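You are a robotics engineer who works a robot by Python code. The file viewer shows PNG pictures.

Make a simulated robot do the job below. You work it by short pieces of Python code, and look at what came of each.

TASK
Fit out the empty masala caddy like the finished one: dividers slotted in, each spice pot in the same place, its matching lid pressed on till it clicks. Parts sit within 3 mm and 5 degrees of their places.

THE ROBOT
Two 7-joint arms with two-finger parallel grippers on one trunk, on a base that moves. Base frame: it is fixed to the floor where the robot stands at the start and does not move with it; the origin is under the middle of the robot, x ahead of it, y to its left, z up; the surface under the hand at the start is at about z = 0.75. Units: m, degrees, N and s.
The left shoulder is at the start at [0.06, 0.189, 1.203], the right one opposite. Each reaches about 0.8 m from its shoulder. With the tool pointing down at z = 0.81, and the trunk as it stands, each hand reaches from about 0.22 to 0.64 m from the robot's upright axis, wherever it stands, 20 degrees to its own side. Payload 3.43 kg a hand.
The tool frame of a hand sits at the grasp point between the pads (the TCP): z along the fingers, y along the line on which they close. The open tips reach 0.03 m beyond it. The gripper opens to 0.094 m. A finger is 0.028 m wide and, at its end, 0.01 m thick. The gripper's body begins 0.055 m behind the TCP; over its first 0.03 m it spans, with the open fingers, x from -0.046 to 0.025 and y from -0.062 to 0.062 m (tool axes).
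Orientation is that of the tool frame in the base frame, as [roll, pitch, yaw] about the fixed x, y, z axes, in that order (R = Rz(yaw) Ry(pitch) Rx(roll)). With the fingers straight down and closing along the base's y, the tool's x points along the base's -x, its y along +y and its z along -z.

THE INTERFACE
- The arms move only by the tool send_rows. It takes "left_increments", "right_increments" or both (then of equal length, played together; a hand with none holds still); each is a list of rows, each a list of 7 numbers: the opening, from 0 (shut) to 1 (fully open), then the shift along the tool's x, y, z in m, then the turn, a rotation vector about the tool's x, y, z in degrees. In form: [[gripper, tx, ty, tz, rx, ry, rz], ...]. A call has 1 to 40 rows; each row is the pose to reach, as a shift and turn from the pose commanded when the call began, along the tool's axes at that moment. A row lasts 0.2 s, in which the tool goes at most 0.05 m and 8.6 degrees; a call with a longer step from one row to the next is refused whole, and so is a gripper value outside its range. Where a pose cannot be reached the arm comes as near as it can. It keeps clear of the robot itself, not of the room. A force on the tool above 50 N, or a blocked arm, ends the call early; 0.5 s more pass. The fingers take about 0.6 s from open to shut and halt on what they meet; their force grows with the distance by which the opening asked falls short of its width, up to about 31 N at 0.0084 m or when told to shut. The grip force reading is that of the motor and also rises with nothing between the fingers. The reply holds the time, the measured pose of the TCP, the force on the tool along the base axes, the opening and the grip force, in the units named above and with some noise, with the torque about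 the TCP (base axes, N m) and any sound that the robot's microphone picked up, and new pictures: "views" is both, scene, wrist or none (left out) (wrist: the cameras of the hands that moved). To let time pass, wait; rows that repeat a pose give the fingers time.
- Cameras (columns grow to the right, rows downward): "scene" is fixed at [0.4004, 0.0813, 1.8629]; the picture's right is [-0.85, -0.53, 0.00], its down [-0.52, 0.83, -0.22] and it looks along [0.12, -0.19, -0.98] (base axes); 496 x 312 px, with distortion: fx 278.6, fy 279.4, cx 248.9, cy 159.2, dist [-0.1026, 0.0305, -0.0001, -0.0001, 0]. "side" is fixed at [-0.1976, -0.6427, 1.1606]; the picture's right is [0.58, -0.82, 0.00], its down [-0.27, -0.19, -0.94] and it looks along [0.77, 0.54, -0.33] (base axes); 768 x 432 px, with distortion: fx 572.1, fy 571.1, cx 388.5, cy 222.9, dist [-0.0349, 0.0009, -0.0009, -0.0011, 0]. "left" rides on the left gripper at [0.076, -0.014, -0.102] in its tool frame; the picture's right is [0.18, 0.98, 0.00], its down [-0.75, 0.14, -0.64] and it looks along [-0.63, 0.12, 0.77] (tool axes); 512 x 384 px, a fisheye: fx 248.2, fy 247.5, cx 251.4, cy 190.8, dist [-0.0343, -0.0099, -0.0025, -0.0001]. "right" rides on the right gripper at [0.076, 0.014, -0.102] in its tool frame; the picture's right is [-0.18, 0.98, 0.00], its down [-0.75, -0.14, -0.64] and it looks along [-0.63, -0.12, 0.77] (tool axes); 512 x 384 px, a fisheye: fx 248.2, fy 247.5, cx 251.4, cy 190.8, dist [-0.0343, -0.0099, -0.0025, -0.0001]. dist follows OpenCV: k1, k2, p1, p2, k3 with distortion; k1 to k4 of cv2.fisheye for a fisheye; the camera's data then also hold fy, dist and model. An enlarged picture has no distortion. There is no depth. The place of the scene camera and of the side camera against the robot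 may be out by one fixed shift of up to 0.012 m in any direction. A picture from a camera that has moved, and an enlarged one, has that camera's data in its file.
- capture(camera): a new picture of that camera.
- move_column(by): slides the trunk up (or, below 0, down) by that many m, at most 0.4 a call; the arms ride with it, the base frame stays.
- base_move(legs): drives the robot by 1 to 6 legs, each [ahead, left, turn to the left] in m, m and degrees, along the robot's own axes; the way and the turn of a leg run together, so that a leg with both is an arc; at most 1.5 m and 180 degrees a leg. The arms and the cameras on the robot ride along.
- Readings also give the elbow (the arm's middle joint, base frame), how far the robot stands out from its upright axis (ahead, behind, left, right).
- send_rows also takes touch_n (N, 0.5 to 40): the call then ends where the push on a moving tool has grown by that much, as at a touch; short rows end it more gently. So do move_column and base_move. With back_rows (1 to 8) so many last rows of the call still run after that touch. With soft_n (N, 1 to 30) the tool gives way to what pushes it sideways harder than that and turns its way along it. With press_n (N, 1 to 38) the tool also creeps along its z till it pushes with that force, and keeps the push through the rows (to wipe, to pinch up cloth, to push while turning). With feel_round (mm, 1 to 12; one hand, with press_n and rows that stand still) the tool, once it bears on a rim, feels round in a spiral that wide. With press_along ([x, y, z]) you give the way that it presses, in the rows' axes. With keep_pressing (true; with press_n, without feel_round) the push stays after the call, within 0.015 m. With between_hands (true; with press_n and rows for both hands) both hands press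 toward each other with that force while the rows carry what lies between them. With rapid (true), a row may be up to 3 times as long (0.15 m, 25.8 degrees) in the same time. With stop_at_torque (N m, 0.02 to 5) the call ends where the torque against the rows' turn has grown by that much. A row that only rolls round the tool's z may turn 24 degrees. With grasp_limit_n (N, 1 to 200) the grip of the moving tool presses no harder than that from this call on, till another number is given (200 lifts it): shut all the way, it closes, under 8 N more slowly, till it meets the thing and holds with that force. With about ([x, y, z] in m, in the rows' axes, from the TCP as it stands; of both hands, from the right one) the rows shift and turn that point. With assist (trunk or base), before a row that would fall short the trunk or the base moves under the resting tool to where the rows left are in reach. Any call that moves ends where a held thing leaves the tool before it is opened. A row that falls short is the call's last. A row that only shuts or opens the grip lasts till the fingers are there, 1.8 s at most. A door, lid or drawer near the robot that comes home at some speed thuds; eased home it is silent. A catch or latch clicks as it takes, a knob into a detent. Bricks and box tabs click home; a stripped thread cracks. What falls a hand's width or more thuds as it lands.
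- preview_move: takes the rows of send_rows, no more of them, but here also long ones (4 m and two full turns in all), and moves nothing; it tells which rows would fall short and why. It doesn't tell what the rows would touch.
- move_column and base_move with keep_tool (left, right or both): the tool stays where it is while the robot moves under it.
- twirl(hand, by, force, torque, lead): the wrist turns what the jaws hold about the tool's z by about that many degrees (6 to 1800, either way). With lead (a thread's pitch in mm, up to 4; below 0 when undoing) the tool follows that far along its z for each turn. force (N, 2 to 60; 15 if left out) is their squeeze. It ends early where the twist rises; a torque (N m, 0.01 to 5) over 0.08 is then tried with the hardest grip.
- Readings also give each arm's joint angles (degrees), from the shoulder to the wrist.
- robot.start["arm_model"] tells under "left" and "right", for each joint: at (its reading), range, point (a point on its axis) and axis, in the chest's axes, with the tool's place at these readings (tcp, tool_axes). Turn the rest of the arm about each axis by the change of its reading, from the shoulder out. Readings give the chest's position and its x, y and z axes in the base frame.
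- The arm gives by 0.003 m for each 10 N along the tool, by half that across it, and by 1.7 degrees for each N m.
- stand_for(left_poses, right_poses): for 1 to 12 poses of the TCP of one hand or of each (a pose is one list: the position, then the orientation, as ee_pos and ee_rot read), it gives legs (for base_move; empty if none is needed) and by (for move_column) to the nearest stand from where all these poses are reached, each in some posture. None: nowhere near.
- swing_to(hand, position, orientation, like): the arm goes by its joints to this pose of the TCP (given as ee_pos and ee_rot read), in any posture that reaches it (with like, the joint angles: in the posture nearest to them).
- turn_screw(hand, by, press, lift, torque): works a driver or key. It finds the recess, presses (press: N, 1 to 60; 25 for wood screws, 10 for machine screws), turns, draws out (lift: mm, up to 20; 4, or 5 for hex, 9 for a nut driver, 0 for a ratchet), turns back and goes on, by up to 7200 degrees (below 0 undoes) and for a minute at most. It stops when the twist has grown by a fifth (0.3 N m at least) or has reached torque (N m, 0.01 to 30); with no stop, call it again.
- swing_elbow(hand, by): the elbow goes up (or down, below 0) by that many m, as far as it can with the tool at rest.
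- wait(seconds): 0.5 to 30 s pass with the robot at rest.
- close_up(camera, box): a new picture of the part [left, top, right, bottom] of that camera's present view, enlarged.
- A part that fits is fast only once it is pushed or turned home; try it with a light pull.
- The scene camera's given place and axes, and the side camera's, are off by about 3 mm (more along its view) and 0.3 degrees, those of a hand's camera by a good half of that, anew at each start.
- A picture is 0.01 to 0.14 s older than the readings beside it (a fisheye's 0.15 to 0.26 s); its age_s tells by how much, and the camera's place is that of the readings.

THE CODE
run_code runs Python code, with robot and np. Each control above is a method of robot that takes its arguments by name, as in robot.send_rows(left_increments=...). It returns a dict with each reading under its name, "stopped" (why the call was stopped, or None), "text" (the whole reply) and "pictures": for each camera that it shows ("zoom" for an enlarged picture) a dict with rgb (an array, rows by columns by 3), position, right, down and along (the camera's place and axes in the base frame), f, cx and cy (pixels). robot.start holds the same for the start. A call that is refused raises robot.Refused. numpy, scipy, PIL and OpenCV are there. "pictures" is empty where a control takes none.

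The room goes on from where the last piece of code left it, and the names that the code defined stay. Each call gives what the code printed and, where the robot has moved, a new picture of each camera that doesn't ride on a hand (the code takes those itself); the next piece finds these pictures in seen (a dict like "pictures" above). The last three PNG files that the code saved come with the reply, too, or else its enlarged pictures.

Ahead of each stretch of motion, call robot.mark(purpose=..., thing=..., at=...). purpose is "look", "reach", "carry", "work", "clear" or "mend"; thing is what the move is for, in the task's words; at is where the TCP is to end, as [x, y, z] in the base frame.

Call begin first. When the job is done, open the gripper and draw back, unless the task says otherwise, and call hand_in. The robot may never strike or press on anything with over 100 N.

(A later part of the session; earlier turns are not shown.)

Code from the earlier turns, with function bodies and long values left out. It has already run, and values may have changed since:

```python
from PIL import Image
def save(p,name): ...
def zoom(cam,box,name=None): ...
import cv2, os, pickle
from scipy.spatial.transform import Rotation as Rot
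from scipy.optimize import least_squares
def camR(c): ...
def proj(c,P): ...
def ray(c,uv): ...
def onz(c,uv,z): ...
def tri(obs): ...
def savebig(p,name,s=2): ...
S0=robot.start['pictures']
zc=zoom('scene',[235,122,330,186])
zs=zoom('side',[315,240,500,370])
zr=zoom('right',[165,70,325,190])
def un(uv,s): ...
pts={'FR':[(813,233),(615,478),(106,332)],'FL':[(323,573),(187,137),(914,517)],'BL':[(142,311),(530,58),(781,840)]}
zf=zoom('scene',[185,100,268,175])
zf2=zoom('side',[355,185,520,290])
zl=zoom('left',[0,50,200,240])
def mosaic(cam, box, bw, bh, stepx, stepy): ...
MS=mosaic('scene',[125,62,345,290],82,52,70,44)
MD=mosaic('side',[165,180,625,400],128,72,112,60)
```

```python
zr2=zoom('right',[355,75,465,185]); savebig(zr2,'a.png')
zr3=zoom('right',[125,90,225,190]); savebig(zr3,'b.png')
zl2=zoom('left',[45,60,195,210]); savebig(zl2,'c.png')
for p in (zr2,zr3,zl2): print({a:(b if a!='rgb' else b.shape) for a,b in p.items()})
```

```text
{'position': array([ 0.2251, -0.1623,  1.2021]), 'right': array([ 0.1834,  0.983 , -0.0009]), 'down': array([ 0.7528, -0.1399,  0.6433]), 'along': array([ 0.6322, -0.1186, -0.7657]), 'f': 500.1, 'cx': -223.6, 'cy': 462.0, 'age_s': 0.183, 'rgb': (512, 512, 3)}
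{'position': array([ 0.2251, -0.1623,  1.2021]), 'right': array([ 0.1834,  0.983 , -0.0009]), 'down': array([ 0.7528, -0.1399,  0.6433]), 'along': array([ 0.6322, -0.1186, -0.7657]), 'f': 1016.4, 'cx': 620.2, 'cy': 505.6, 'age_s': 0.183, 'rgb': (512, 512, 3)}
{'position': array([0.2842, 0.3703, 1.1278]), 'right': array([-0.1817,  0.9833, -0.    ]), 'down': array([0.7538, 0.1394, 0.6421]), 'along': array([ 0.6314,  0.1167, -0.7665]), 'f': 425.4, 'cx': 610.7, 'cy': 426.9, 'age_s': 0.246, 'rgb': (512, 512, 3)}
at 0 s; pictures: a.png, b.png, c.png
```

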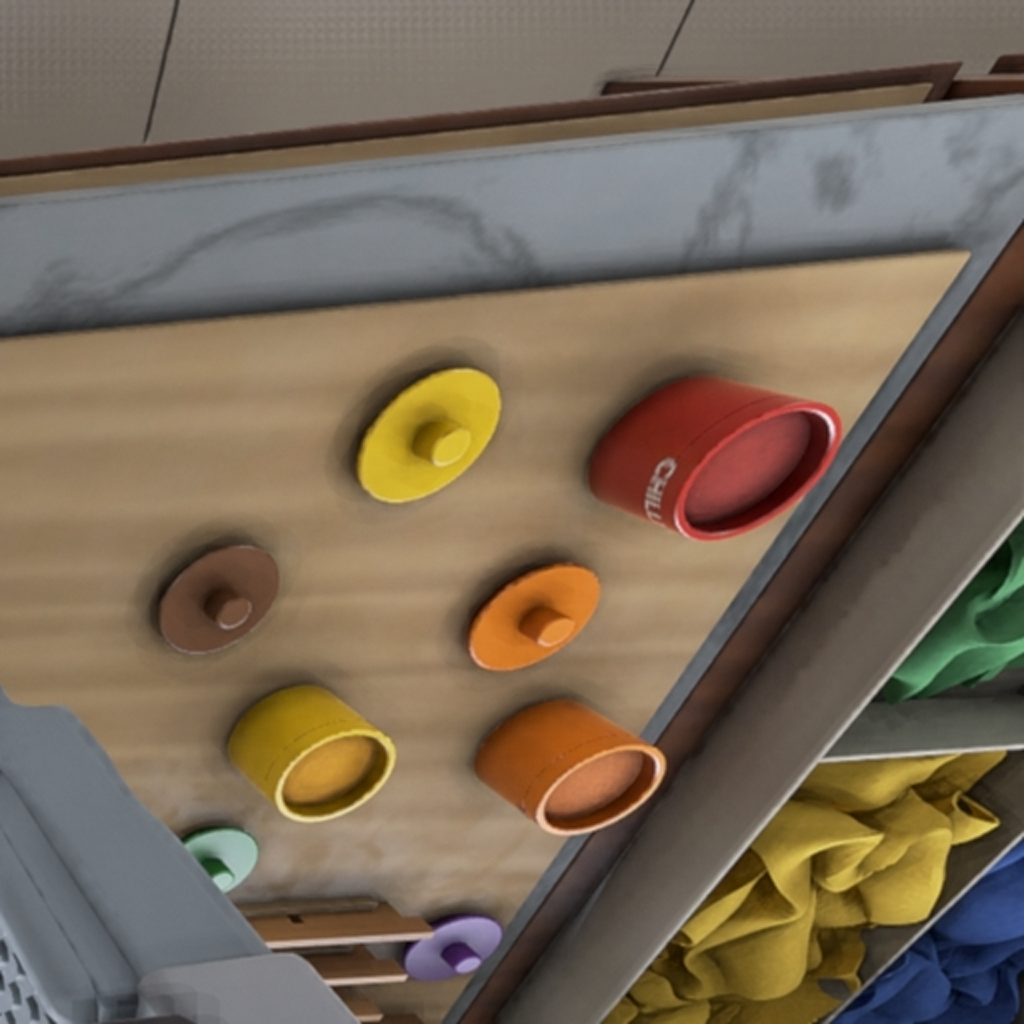

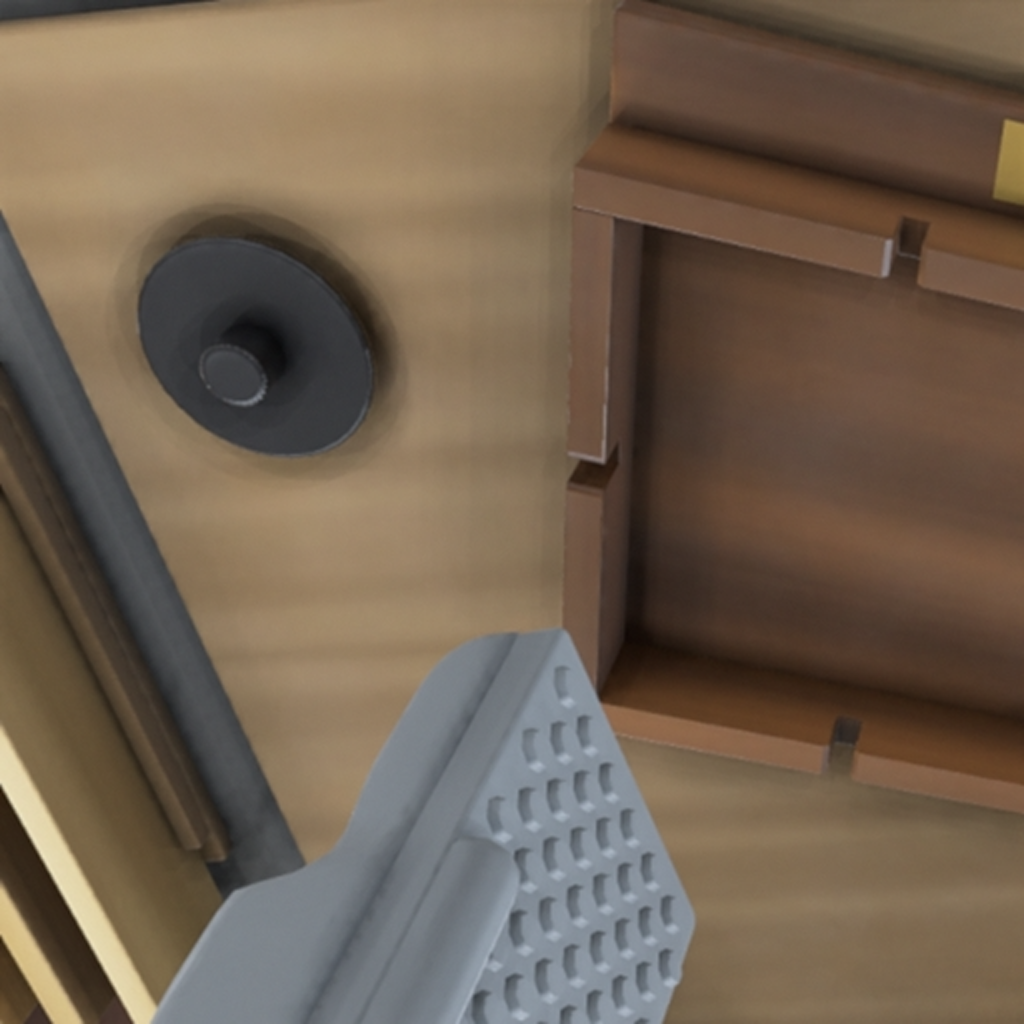

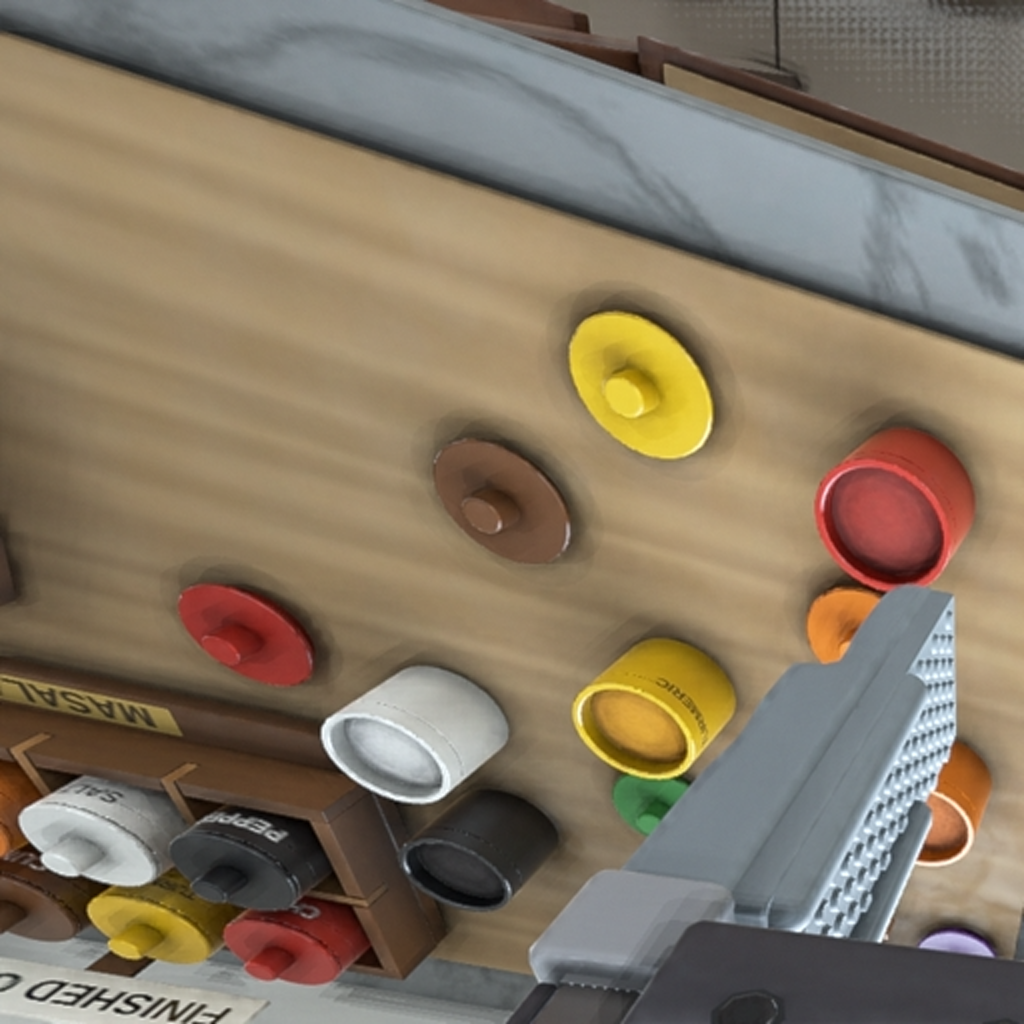

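```python
def u2(p): return un(p,2)
OB={
'k_yellow':[('S',MS,(708,1095)),('D',MD,(301,423)),('R',zr2,u2((451,447))),('L',zl2,u2((625,395)))],
'k_brown':[('S',MS,(690,952)),('D',MD,(598,413)),('R',zr2,u2((235,613))),('L',zl2,u2((483,514)))],
'k_red':[('S',MS,(692,702)),('D',MD,(1131,424)),('L',zl2,u2((222,648)))],
'k_orange':[('S',MS,(519,1119)),('D',MD,(378,292)),('R',zr2,u2((555,631)))],
'k_green':[('S',MS,(462,861)),('D',MD,(878,259)),('R',zr2,u2((222,882))),('L',zl2,u2((648,823)))],
'k_purple':[('S',MS,(210,992)),('D',MD,(743,123)),('R',zr2,u2((466,965)))],
'k_white':[('S',MS,(733,211)),('D',MD,(2334,479))],
'k_black':[('S',MS,(1207,389)),('D',MD,(2009,1093)),('R',zr3,u2((233,374)))],
'p_red':[('S',MS,(587,1222)),('D',MD,(146,268)),('R',zr2,u2((758,470))),('L',zl2,u2((883,524)))],
'p_orange':[('S',MS,(382,1102)),('D',MD,(479,152)),('R',zr2,u2((601,789)))],
'p_yellow':[('S',MS,(537,953)),('D',MD,(666,241)),('R',zr2,u2((335,773))),('L',zl2,u2((635,728)))],
'p_white':[('S',MS,(591,767)),('D',MD,(1010,279)),('L',zl2,u2((386,757)))],
'p_black':[('S',MS,(492,710)),('D',MD,(1145,217)),('L',zl2,u2((456,873)))],
'p_brown':[('S',MS,(813,294)),('D',MD,(2111,474))],
'p_purple':[('S',MS,(823,130)),('D',MD,(2573,493))],
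'p_green':[('S',MS,(973,206)),('D',MD,(2456,659))],
'FR':[('S',zc,u2((813,233))),('D',zs,un((615,478),1.5)),('R',zr3,u2((575,167)))],
'FL':[('S',zc,u2((323,573))),('D',zs,un((187,137),1.5)),('R',zr,u2((914,517))),('L',zl,u2((199,636)))],
'BL':[('S',zc,u2((142,311))),('D',zs,un((530,58),1.5)),('R',zr,u2((781,840)))],
'BR':[('S',MS,(1073,372)),('D',zs,un((1012,352),1.5))],
'board':[('S',MS,(591,1376)),('R',zr2,u2((970,251))),('L',zl,u2((824,652)))],
}
def corr(c,x):
    # x: shift (3, base), turn (3, base, rad)
    c=dict(c); Rm=Rot.from_rotvec(x[3:]).as_matrix()
    c['position']=c['position']+x[:3]
    for k in('right','down','along'): c[k]=Rm@c[k]
    return c
names=list(OB); X0=np.array([tri([(c,uv) for _,c,uv in OB[n]])[0] for n in names])
def res(x):
    sh=x[:3]; cam=dict(zip('SDRL',x[3:27].reshape(4,6))); P=x[27:].reshape(-1,3); r=[]
    for n,p in zip(names,P):
        for t,c,uv in OB[n]:
            d=cam[t].copy()
            if t in 'SD': d[:3]+=sh
            cc=corr(c,d); dist=(p-cc['position'])@cc['along']
            r+=list((proj(cc,p)[0]-uv)/cc['f']*dist/0.0005)
    r+=list(sh/0.006)
    for t in 'SD': r+=list(cam[t][:3]/0.0025)+list(cam[t][3:]/np.radians(.25))
    for t in 'RL': r+=list(cam[t][:3]/0.0013)+list(cam[t][3:]/np.radians(.18))
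    return np.array(r)
sol=least_squares(res,np.r_[np.zeros(27),X0.ravel()],loss='soft_l1',x_scale=0.001)
print(sol.cost,np.std(sol.fun)); print(sol.x[:3]); CC=dict(zip('SDRL',sol.x[3:27].reshape(4,6).copy()))
for t in 'SD': CC[t][:3]+=sol.x[:3]
for t in CC: print(t,CC[t][:3],np.degrees(CC[t][3:]))
PT=dict(zip(names,sol.x[27:].reshape(-1,3)))
for n in names: print(n,PT[n])
MSc=corr(MS,CC['S']); MDc=corr(MD,CC['D'])
for a,b in[('FR','FL'),('BR','BL'),('FR','BR'),('FL','BL')]:
    d=PT[b]-PT[a]; print(a,b,np.linalg.norm(d),np.degrees(np.arctan2(d[1],d[0])))
for n,a,b in [('long_R',(365,652),(1289,183)),('long_L',(110,955),(835,63)),('s3_R',(341,753),(1108,171)),('s3_L',(209,910),(872,107)),('s2_R',(378,784),(1045,191)),('s2_L',(246,942),(808,125)),('s1_R',(416,815),(979,213)),('s1_L',(284,973),(742,144))]:
    PT[n],e=tri([(MSc,a),(MDc,b)]); print(n,PT[n],e)
```

```text
38.11987278289205 1.229988513323226
[-0.0055 -0.0011  0.0024]
S [-0.0055 -0.0025  0.0036] [-0.0777 -0.0111  0.0875]
D [-0.0063 -0.      0.0016] [-0.1958  0.0587 -0.0702]
R [ 0.0003  0.0003 -0.0005] [-0.1494  0.1673 -0.056 ]
L [-0.0001 -0.0003  0.0004] [ 0.0432 -0.1238  0.1975]
k_yellow [0.3971 0.1652 0.7758]
k_brown [0.4537 0.0977 0.7762]
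k_red [ 0.5397 -0.0391  0.7761]
k_orange [0.4889 0.2399 0.7753]
k_green [0.609  0.1264 0.777 ]
k_purple [0.6993 0.2795 0.7748]
k_white [ 0.7044 -0.3493  0.7777]
k_black [ 0.3572 -0.4093  0.7789]
p_red [0.4184 0.2641 0.7991]
p_orange [0.5635 0.2728 0.7991]
p_yellow [0.5326 0.1483 0.7989]
p_white [0.569  0.0326 0.7996]
p_black [0.6425 0.036  0.7992]
p_brown [ 0.6184 -0.3168  0.801 ]
p_purple [ 0.6765 -0.4238  0.8017]
p_green [ 0.559  -0.4306  0.801 ]
FR [ 0.3258 -0.3132  0.7963]
FL [ 0.4245 -0.088   0.7962]
BL [ 0.543  -0.1392  0.7956]
BR [ 0.441  -0.3649  0.797 ]
board [0.3679 0.346  0.7531]
FR FL 0.2458744638838913 66.32525805051635
BR BL 0.24764198006856783 65.69220480716075
FR BR 0.12631682542793735 -24.1512786909211
FL BL 0.1290500012542705 -23.364716541542865
long_R [0.7395 0.0479 0.7834] [0.0001 0.0001]
long_L [0.765  0.2936 0.7811] [0.0006 0.0006]
s3_R [0.7145 0.1109 0.7827] [0.0001 0.0001]
s3_L [0.7277 0.238  0.7816] [0.0002 0.0002]
s2_R [0.6827 0.1144 0.7828] [0.0004 0.0004]
s2_L [0.696  0.2416 0.7815] [0.0001 0.0001]
s1_R [0.6505 0.1176 0.7826] [0.0006 0.0006]
s1_L [0.6641 0.2445 0.7816] [0.0002 0.0002]
at 0 s; pictures: none, as the robot has not moved
```

```python
zlc=corr(zl,CC['L'])
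for a,b in [((955,1148),(721,396)),((966,1110),(697,398)),((1091,914),(530,342))]:
    print('deck',tri([(MSc,a),(zlc,u2(b))]))
za=zoom('side',[280,150,440,240]); savebig(za,'a.png',1.5)
zb=zoom('side',[40,215,420,432]); savebig(zb,'b.png',1.5)
zc3=zoom('left',[20,0,260,130]); savebig(zc3,'c.png',2)
```

```text
deck (array([0.1765, 0.1261, 0.2236]), array([0.0013, 0.0013]))
deck (array([0.185 , 0.0912, 0.2232]), array([0.0013, 0.0013]))
deck (array([ 0.1759, -0.1284,  0.2301]), array([0.001, 0.001]))
at 0 s; pictures: a.png, b.png, c.png
```

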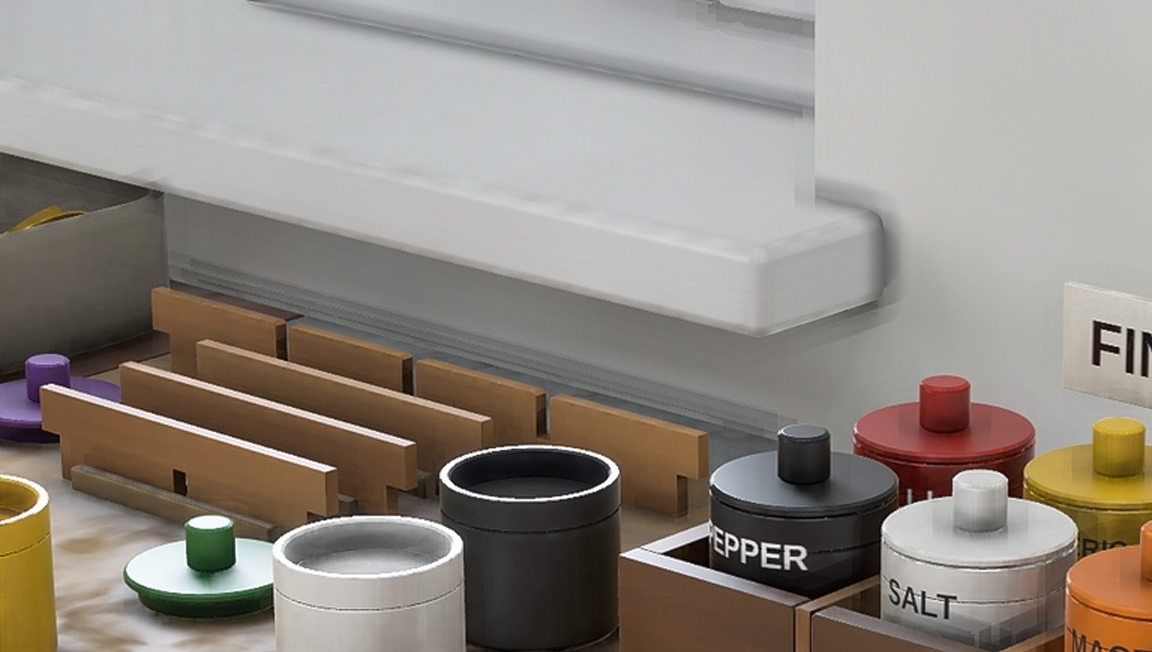

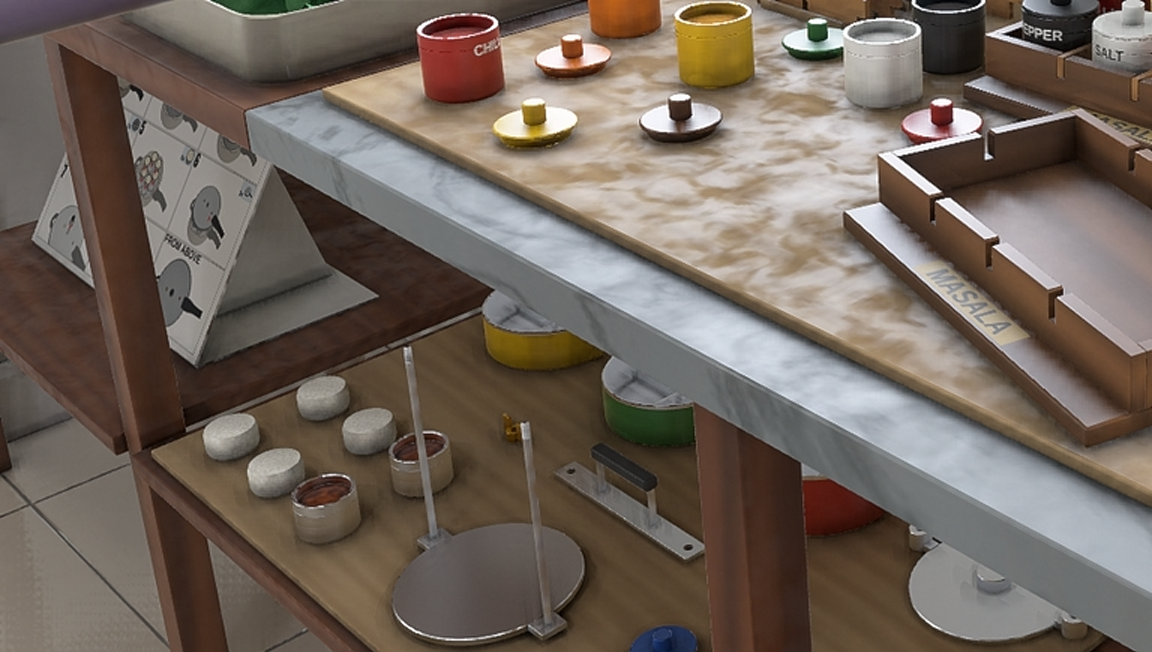

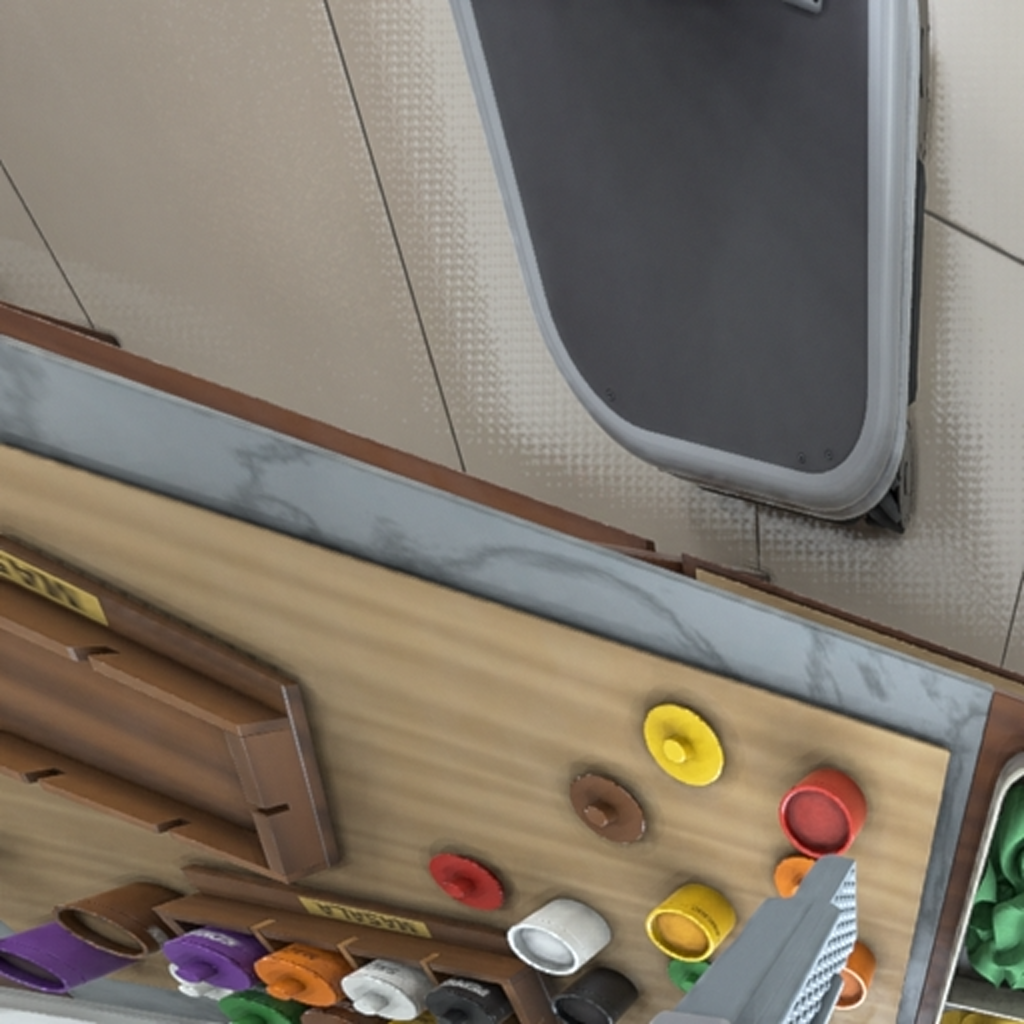

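```python
zc3c=corr(zc3,CC['L']); zbc=corr(zb,CC['D']); zac=corr(za,CC['D'])
for uv in [(655,545),(120,340),(770,575)]: print('foot',onz(zc3c,u2(uv),0))
print('marble corner',tri([(zc3c,u2((993,690))),(zbc,un((247,110),1.5))]))
for uv in [(697,403),(805,462),(740,428)]: print('legtop',onz(zbc,un(uv,1.5),0.715))
zr2c=corr(zr2,CC['R'])
print('shelf corner L',tri([(zr2c,u2((960,63))),(zbc,un((133,455),1.5))]))
print('shelf board corner L',tri([(zr2c,u2((932,84))),(zbc,un((150,452),1.5))]))
for z in (0.4,0.45,0.5): print(onz(zc3c,u2((683,555)),z),onz(zbc,un((1105,640),1.5),z))
print('sill',tri([(MSc,(277,626)),(zac,un((757,250),1.5))]), tri([(MSc,(207,562)),(zac,un((875,205),1.5))]))
zs_=tri([(MSc,(277,626)),(zac,un((757,250),1.5))])[0][2]
print(onz(MSc,(17,937),zs_),onz(MSc,(625,226),zs_),onz(MSc,(810,12),zs_))
print('base front',[onz(MSc,uv,0.2) for uv in [(905,1130),(940,1010),(1040,885),(1130,865),(920,1220)]], onz(MSc,(873,1160),0.05),onz(MSc,(1068,850),0.05))
def yawrot(yaw): return [180,0,yaw]
print(robot.stand_for(left_poses=[[0.752,0.171,0.795,180,0,84]]))
print(robot.stand_for(left_poses=[[0.752,0.171,0.795,180,0,-96]]))
print(robot.stand_for(left_poses=[[0.752,0.171,0.795,180,0,-96],[0.434,-0.226,0.81,180,0,-114]]))
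print(robot.stand_for(right_poses=[[0.752,0.171,0.795,180,0,-96],[0.434,-0.226,0.81,180,0,-114]]))
```

```text
foot [ 0.3116 -0.2363  0.    ]
foot [ 0.2277 -0.9319  0.    ]
foot [ 0.3147 -0.0459  0.    ]
marble corner (array([0.3277, 0.371 , 0.7453]), array([0.0009, 0.0009]))
legtop [ 0.2833 -0.0899  0.715 ]
legtop [ 0.2767 -0.1674  0.715 ]
legtop [ 0.2796 -0.1228  0.715 ]
shelf corner L (array([0.39  , 0.7852, 0.2916]), array([0.0008, 0.0008]))
shelf board corner L (array([0.3981, 0.7692, 0.2965]), array([0.0005, 0.0005]))
[0.3047 0.0074 0.4   ] [ 0.5783 -0.1388  0.4   ]
[0.3033 0.0323 0.45  ] [ 0.527  -0.1718  0.45  ]
[0.3019 0.0572 0.5   ] [ 0.4757 -0.2049  0.5   ]
sill (array([0.7847, 0.063 , 0.8267]), array([0.0025, 0.0025])) (array([0.8434, 0.0553, 0.8303]), array([0.0007, 0.0007]))
[0.8036 0.3064 0.8267] [ 0.7458 -0.2819  0.8267] [ 0.7249 -0.4838  0.8267]
base front [array([0.2208, 0.1379, 0.2   ]), array([0.2495, 0.0247, 0.2   ]), array([ 0.2273, -0.1301,  0.2   ]), array([ 0.1618, -0.194 ,  0.2   ]), array([0.1668, 0.2   , 0.2   ])] [0.2179 0.1863 0.05  ] [ 0.2053 -0.1971  0.05  ]
{'stopped': None, 'text': 'legs: [[0.3, 0.225, 0.0]]\nby: -0.1', 'legs': [[0.3, 0.225, 0.0]], 'by': -0.1, 'pictures': {}}
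{'stopped': None, 'text': 'legs: [[0.3, 0.225, 0.0]]\nby: -0.1', 'legs': [[0.3, 0.225, 0.0]], 'by': -0.1, 'pictures': {}}
{'stopped': None, 'text': 'legs: [[0.15, 0.15, 0.0], [0.0, 0.0, -60.0]]\nby: 0.0', 'legs': [[0.15, 0.15, 0.0], [0.0, 0.0, -60.0]], 'by': 0.0, 'pictures': {}}
{'stopped': None, 'text': 'legs: [[0.3, 0.225, 0.0]]\nby: 0.0', 'legs': [[0.3, 0.225, 0.0]], 'by': 0.0, 'pictures': {}}
at 0 s; pictures: scene, side
```

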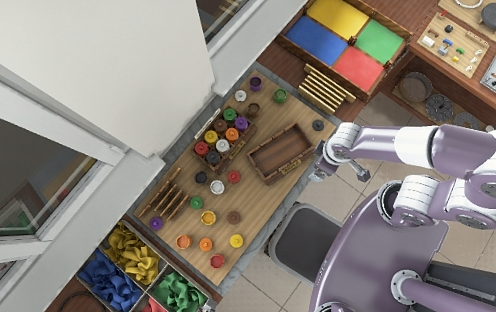

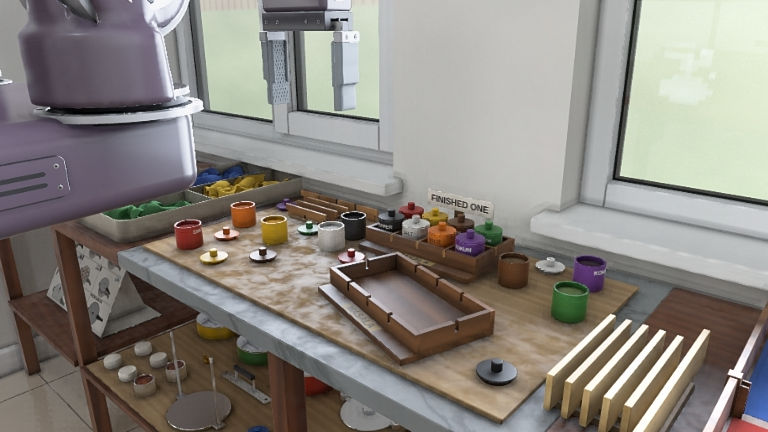

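```python
R=robot.capture(camera='right')['pictures']['right']; L=robot.capture(camera='left')['pictures']['left']
savebig(R,'a.png',2.5)
zq=zoom('right',[200,0,420,110]); savebig(zq,'b.png',2.5)
zq2=zoom('left',[90,20,230,110]); savebig(zq2,'c.png',2.5)
```

```text
at 0 s; pictures: a.png, b.png, c.png
```

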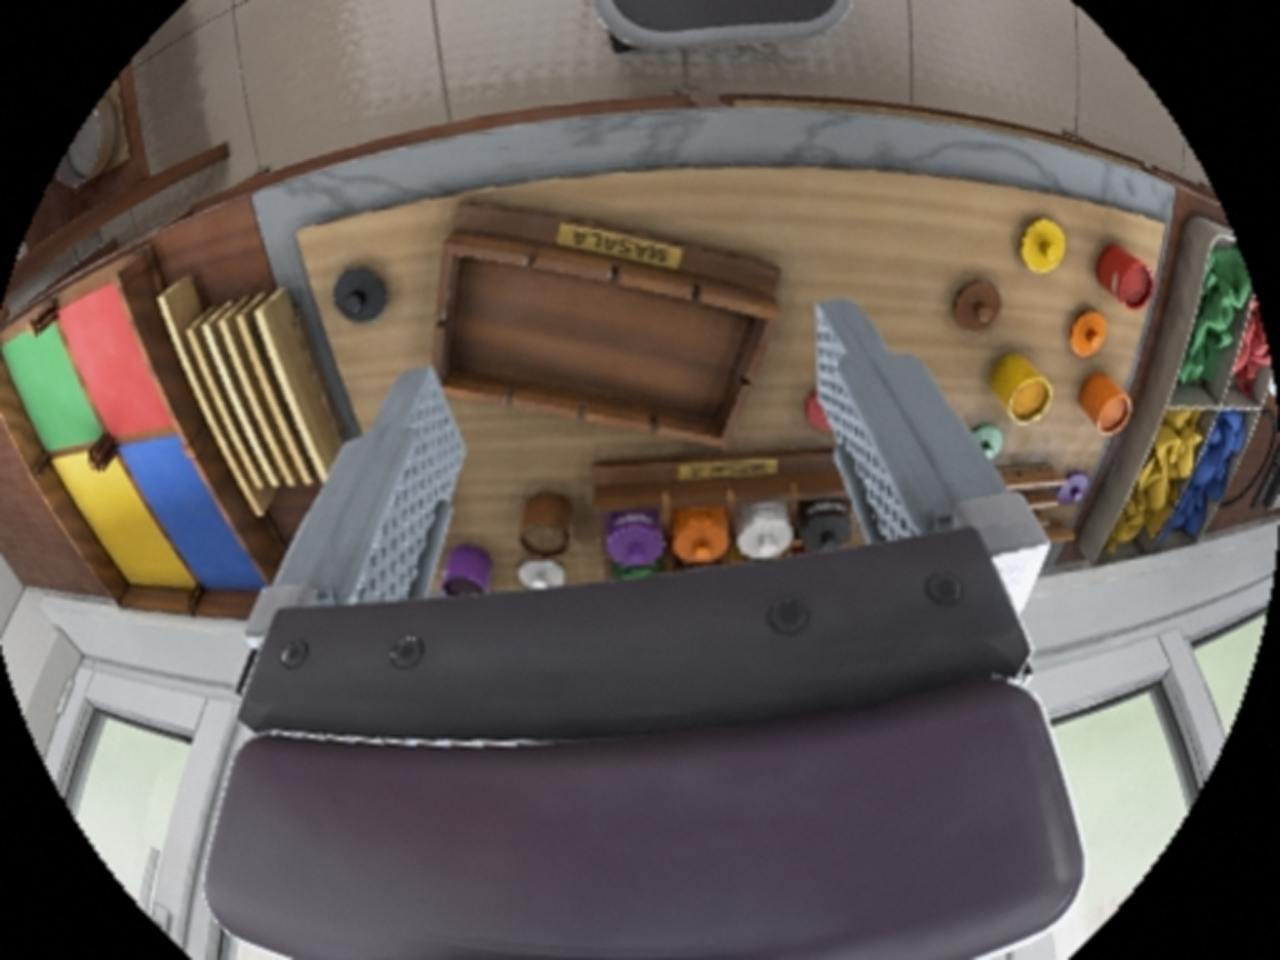

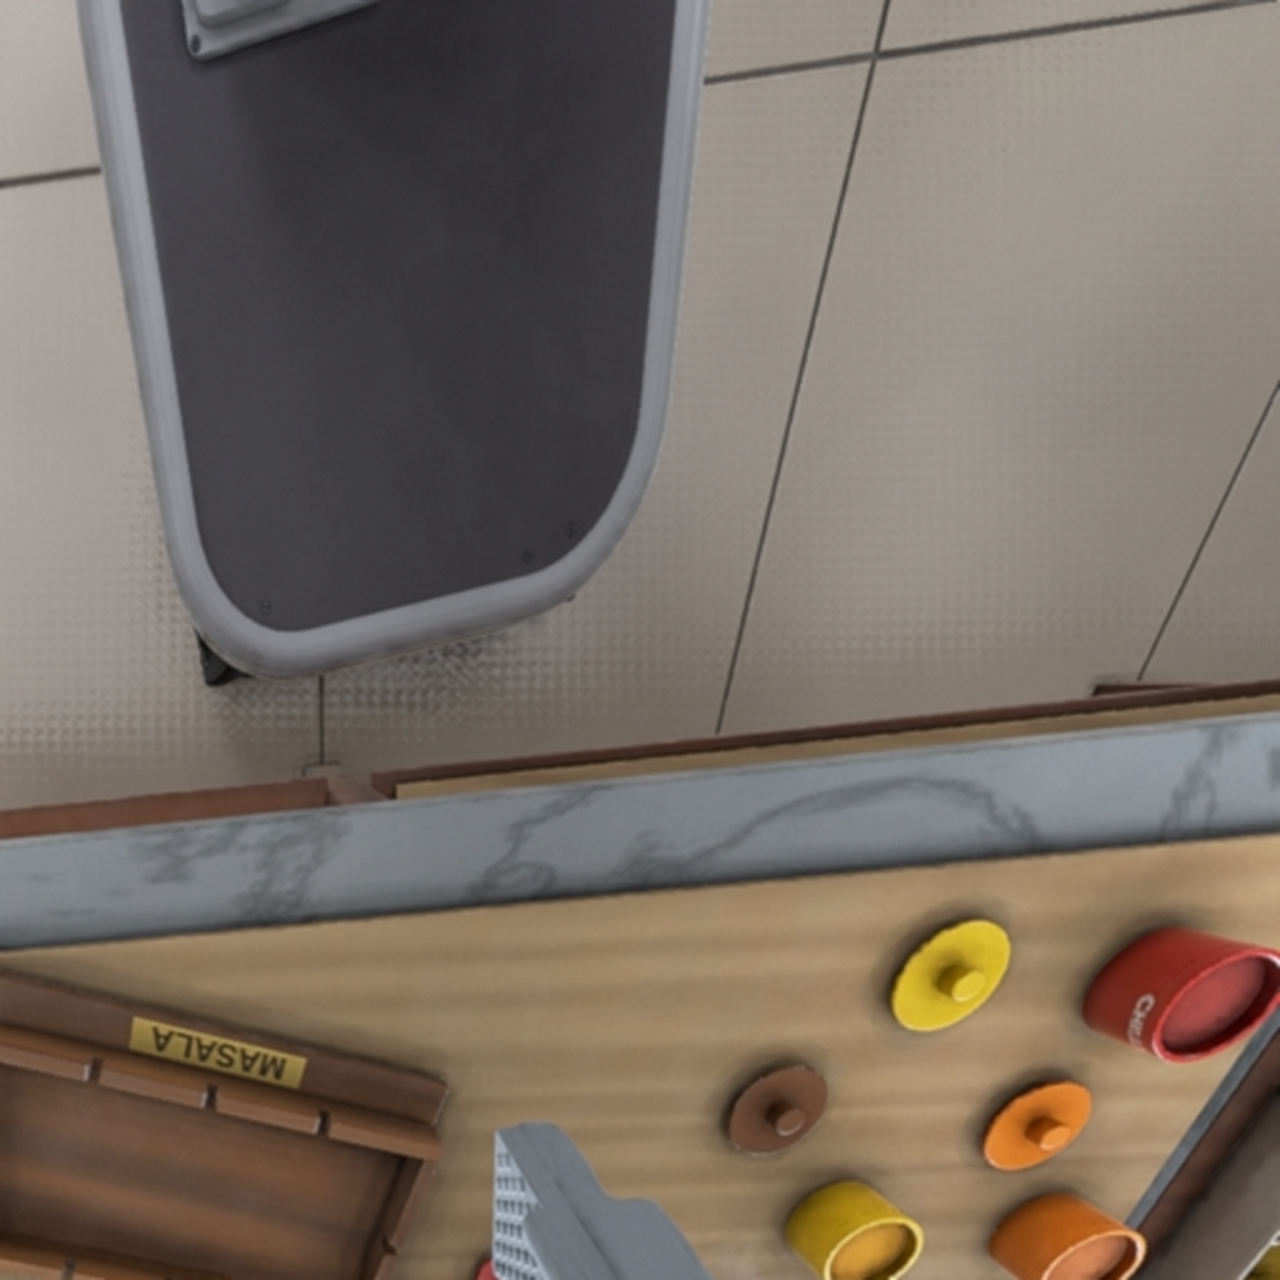

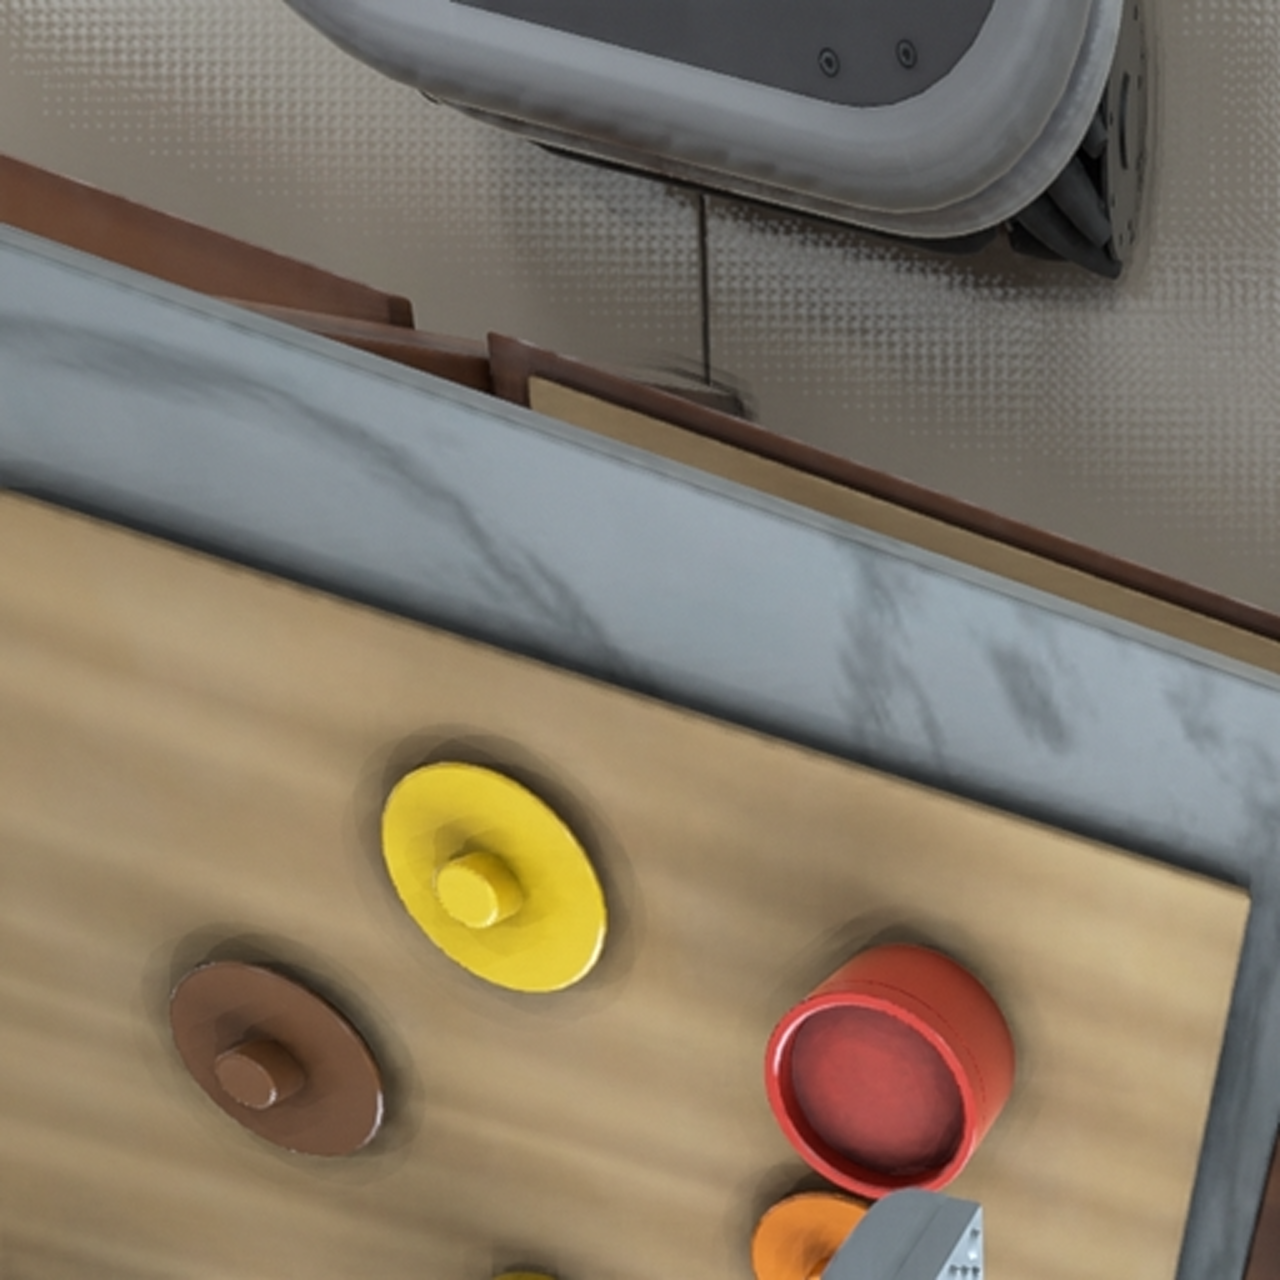

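```python
from scipy import ndimage as ndi
def prep(c,sig=0.8):
    if '_g' not in c:
        im=np.sqrt(c['rgb'].astype(np.float32)/255)
        c['_g']=cv2.GaussianBlur(im,(0,0),sig)
    return c['_g']
def findedges(c,P,T,w,thr=0.006,mask=None):
    # P points, T tangents (3D). returns matched uv, normals, strength
    g=prep(c); uv=proj(c,P); t=proj(c,P+T*1e-4)-uv; t/=np.linalg.norm(t,axis=1,keepdims=True)+1e-12
    n=np.c_[-t[:,1],t[:,0]]; s=np.arange(-w-1,w+1.01,0.25); prof=0
    for o in(-1.5,0,1.5):
        q=uv[:,None,:]+n[:,None,:]*s[None,:,None]+t[:,None,:]*o
        prof=prof+np.stack([ndi.map_coordinates(g[...,k],[q[...,1],q[...,0]],order=1,mode='nearest') for k in range(3)],-1)/3
    d=np.linalg.norm(prof[:,4:]-prof[:,:-4],axis=2); ss=s[2:-2]
    dw=d*np.exp(-0.5*(ss/(w*0.8))**2); i=dw.argmax(1); off=np.zeros(len(P)); st=np.zeros(len(P))
    for k in range(len(P)):
        j=i[k]
        while 0<j<len(ss)-1 and max(d[k,j-1],d[k,j+1])>d[k,j]: j+= 1 if d[k,j+1]>d[k,j-1] else -1
        if 0<j<len(ss)-1:
            a,b,cc=d[k,j-1:j+2]; den=a-2*b+cc; off[k]=ss[j]+(0.25*0.5*(a-cc)/den if den<0 else 0); st[k]=b
    H,W=g.shape[:2]; ok=(st>thr)&(uv[:,0]>w+2)&(uv[:,0]<W-w-3)&(uv[:,1]>w+2)&(uv[:,1]<H-w-3)
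    if mask is not None:
        ok&=mask[np.clip(uv[:,1].astype(int),0,H-1),np.clip(uv[:,0].astype(int),0,W-1)]
    return uv+n*off[:,None],n,st,ok
def Rz(a): return Rot.from_euler('z',a,degrees=True).as_matrix()
def visible(Pl,Cl,boxes,eps=0.0004):
    ok=np.ones(len(Pl),bool); d=Cl-Pl
    for lo,hi in boxes:
        lo=np.array(lo)+eps*.25; hi=np.array(hi)-eps*.25
        with np.errstate(divide='ignore',invalid='ignore'):
            t0=(lo-Pl)/d; t1=(hi-Pl)/d
        tn=np.minimum(t0,t1).max(1); tf=np.maximum(t0,t1).min(1)
        ok&=~((tf>np.maximum(tn,0))&(tn<1))
    return ok
def sample(segs,ns):
    P=[];T=[]
    for (a,b),n in zip(segs,ns):
        a=np.array(a,float);b=np.array(b,float); f=(np.arange(n)+1)/(n+1)
        P.append(a+f[:,None]*(b-a)); T.append(np.tile((b-a)/np.linalg.norm(b-a),(n,1)))
    return np.vstack(P),np.vstack(T)
# caddy local: x = back (v), y = left (u), z=0 wall top
def caddy_geo(L,W,t,s,p,d,H):
    segs=[];ns=[];boxes=[]
    ys=[-L/2,-p-s/2,-p+s/2,-s/2,s/2,p-s/2,p+s/2,L/2]
    for sg in(-1,1):
        xo,xi=sg*W/2,sg*(W/2-t); x0,x1=sorted((xo,xi))
        boxes.append(([x0,-L/2,-H],[x1,L/2,-d]))
        for k in range(4):
            y0,y1=ys[2*k],ys[2*k+1]; boxes.append(([x0,y0,-H],[x1,y1,0]))
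            segs+=[([xo,y0,0],[xo,y1,0]),([xi,max(y0,-L/2+t),0],[xi,min(y1,L/2-t),0])]; ns+=[8,8]
        for y in ys[1:-1]:
            segs+=[([xo,y,0],[xi,y,0]),([xo,y,0],[xo,y,-d]),([xi,y,0],[xi,y,-d])]; ns+=[3,3,3]
        for y in(-p,0,p):
            segs+=[([xo,y-s/2,-d],[xo,y+s/2,-d]),([xi,y-s/2,-d],[xi,y+s/2,-d])]; ns+=[2,2]
        yo,yi=sg*L/2,sg*(L/2-t); y0,y1=sorted((yo,yi))
        boxes.append(([-W/2,y0,-H],[W/2,y1,-d]))
        for s2 in(-1,1):
            x0,x1=sorted((s2*s/2,s2*W/2)); boxes.append(([x0,y0,-H],[x1,y1,0]))
            segs+=[([s2*s/2,yo,0],[s2*W/2,yo,0]),([s2*s/2,yi,0],[s2*(W/2-t),yi,0])]; ns+=[8,8]
            x=s2*s/2; segs+=[([x,yo,0],[x,yi,0]),([x,yo,0],[x,yo,-d]),([x,yi,0],[x,yi,-d])]; ns+=[3,3,3]
            segs+=[([s2*W/2,yo,0],[s2*W/2,yo,-H])]; ns+=[4]
        segs+=[([-s/2,yo,-d],[s/2,yo,-d]),([-s/2,yi,-d],[s/2,yi,-d])]; ns+=[2,2]
    segs+=[([-W/2,-L/2,-H],[-W/2,L/2,-H])]; ns+=[12]
    P,T=sample(segs,ns); return P,T,boxes,segs
def draw(c,polys,name=None,s=1,col=(255,0,255),im=None,crop=None):
    im=cv2.resize(c['rgb'],None,fx=s,fy=s,interpolation=cv2.INTER_CUBIC) if im is None else im
    for P in polys:
        uv=(proj(c,P)+.5)*s-.5
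        if np.abs(uv).max()<2e4: cv2.polylines(im,[np.round(uv*16).astype(np.int32)],False,col,1,cv2.LINE_AA,4)
    if name: Image.fromarray(im if crop is None else im[crop[1]:crop[3],crop[0]:crop[2]]).save(name)
    return im
def fit_caddy(views,x0,free,ws=(0.003,0.002,0.0012,0.0008),camfree=False):
    x=np.array(x0,float); cs=np.zeros((len(views),2))
    def world(x):
        P,T,B,sg=caddy_geo(*x[4:]); Rm=Rz(x[3]); return P@Rm.T+x[:3],T@Rm.T,P,B,Rm
    for w in ws:
        Pw,Tw,P,B,Rm=world(x); M=[]
        for i,c in enumerate(views):
            dist=np.mean((Pw-c['position'])@c['along']); cc=dict(c); cc['cx']=c['cx']+cs[i,0]; cc['cy']=c['cy']+cs[i,1]; prep(c); cc['_g']=c['_g']
            uv,n,st,ok=findedges(cc,Pw,Tw,max(2,w*c['f']/dist),mask=c.get('mask'))
            ok&=visible(P,(c['position']-x[:3])@Rm,B); M.append((uv,n,np.minimum(st/0.03,1)**.5,ok,dist))
        def r(z):
            y=x.copy(); y[free]=z[:len(free)]; Pw=world(y)[0]; sh=z[len(free):].reshape(-1,2); out=[]
            for i,(c,(uv,n,st,ok,dist)) in enumerate(zip(views,M)):
                out.append((((proj(c,Pw)+sh[i]-uv)*n).sum(1)*st)[ok]*dist/c['f']/0.0003)
                out.append(sh[i]*dist/c['f']/(0.001 if camfree else 1e-6))
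            return np.concatenate(out)
        s=least_squares(r,np.r_[x[free],cs.ravel()],loss='cauchy',x_scale='jac'); x[free]=s.x[:len(free)]; cs=s.x[len(free):].reshape(-1,2)
    return x,cs,np.median(np.abs(s.fun))*0.3
def caddy_polys(x):
    Rm=Rz(x[3]); return [np.array(s)@Rm.T+x[:3] for s in caddy_geo(*x[4:])[3]]
zrc=corr(zr,CC['R'])
x0=[0.4336,-0.2263,0.7963,-24,0.247,0.128,0.008,0.006,0.059,0.013,0.032]
xc,cs,e=fit_caddy([MSc,MDc,zrc],x0,list(range(11)),camfree=True); print(xc,cs,e)
for c,sh,n,s,cr in zip([MSc,MDc,zrc],cs,'abc',(2.5,1,2),((1880,880,3050,1950),(900,400,2050,1100),None)):
    cc=dict(c); cc['cx']+=sh[0]; cc['cy']+=sh[1]; draw(cc,caddy_polys(xc),n+'.png',s,crop=cr)
```

```text
[  0.4363  -0.2257   0.7967 -23.8892   0.2473   0.1292   0.0079   0.006    0.0592   0.0136   0.032 ] [[ 3.3571  0.9015]
 [-3.3698  6.0586]
 [-2.4544 -2.7487]] 0.1742330063952596
at 0 s; pictures: a.png, b.png, c.png
```

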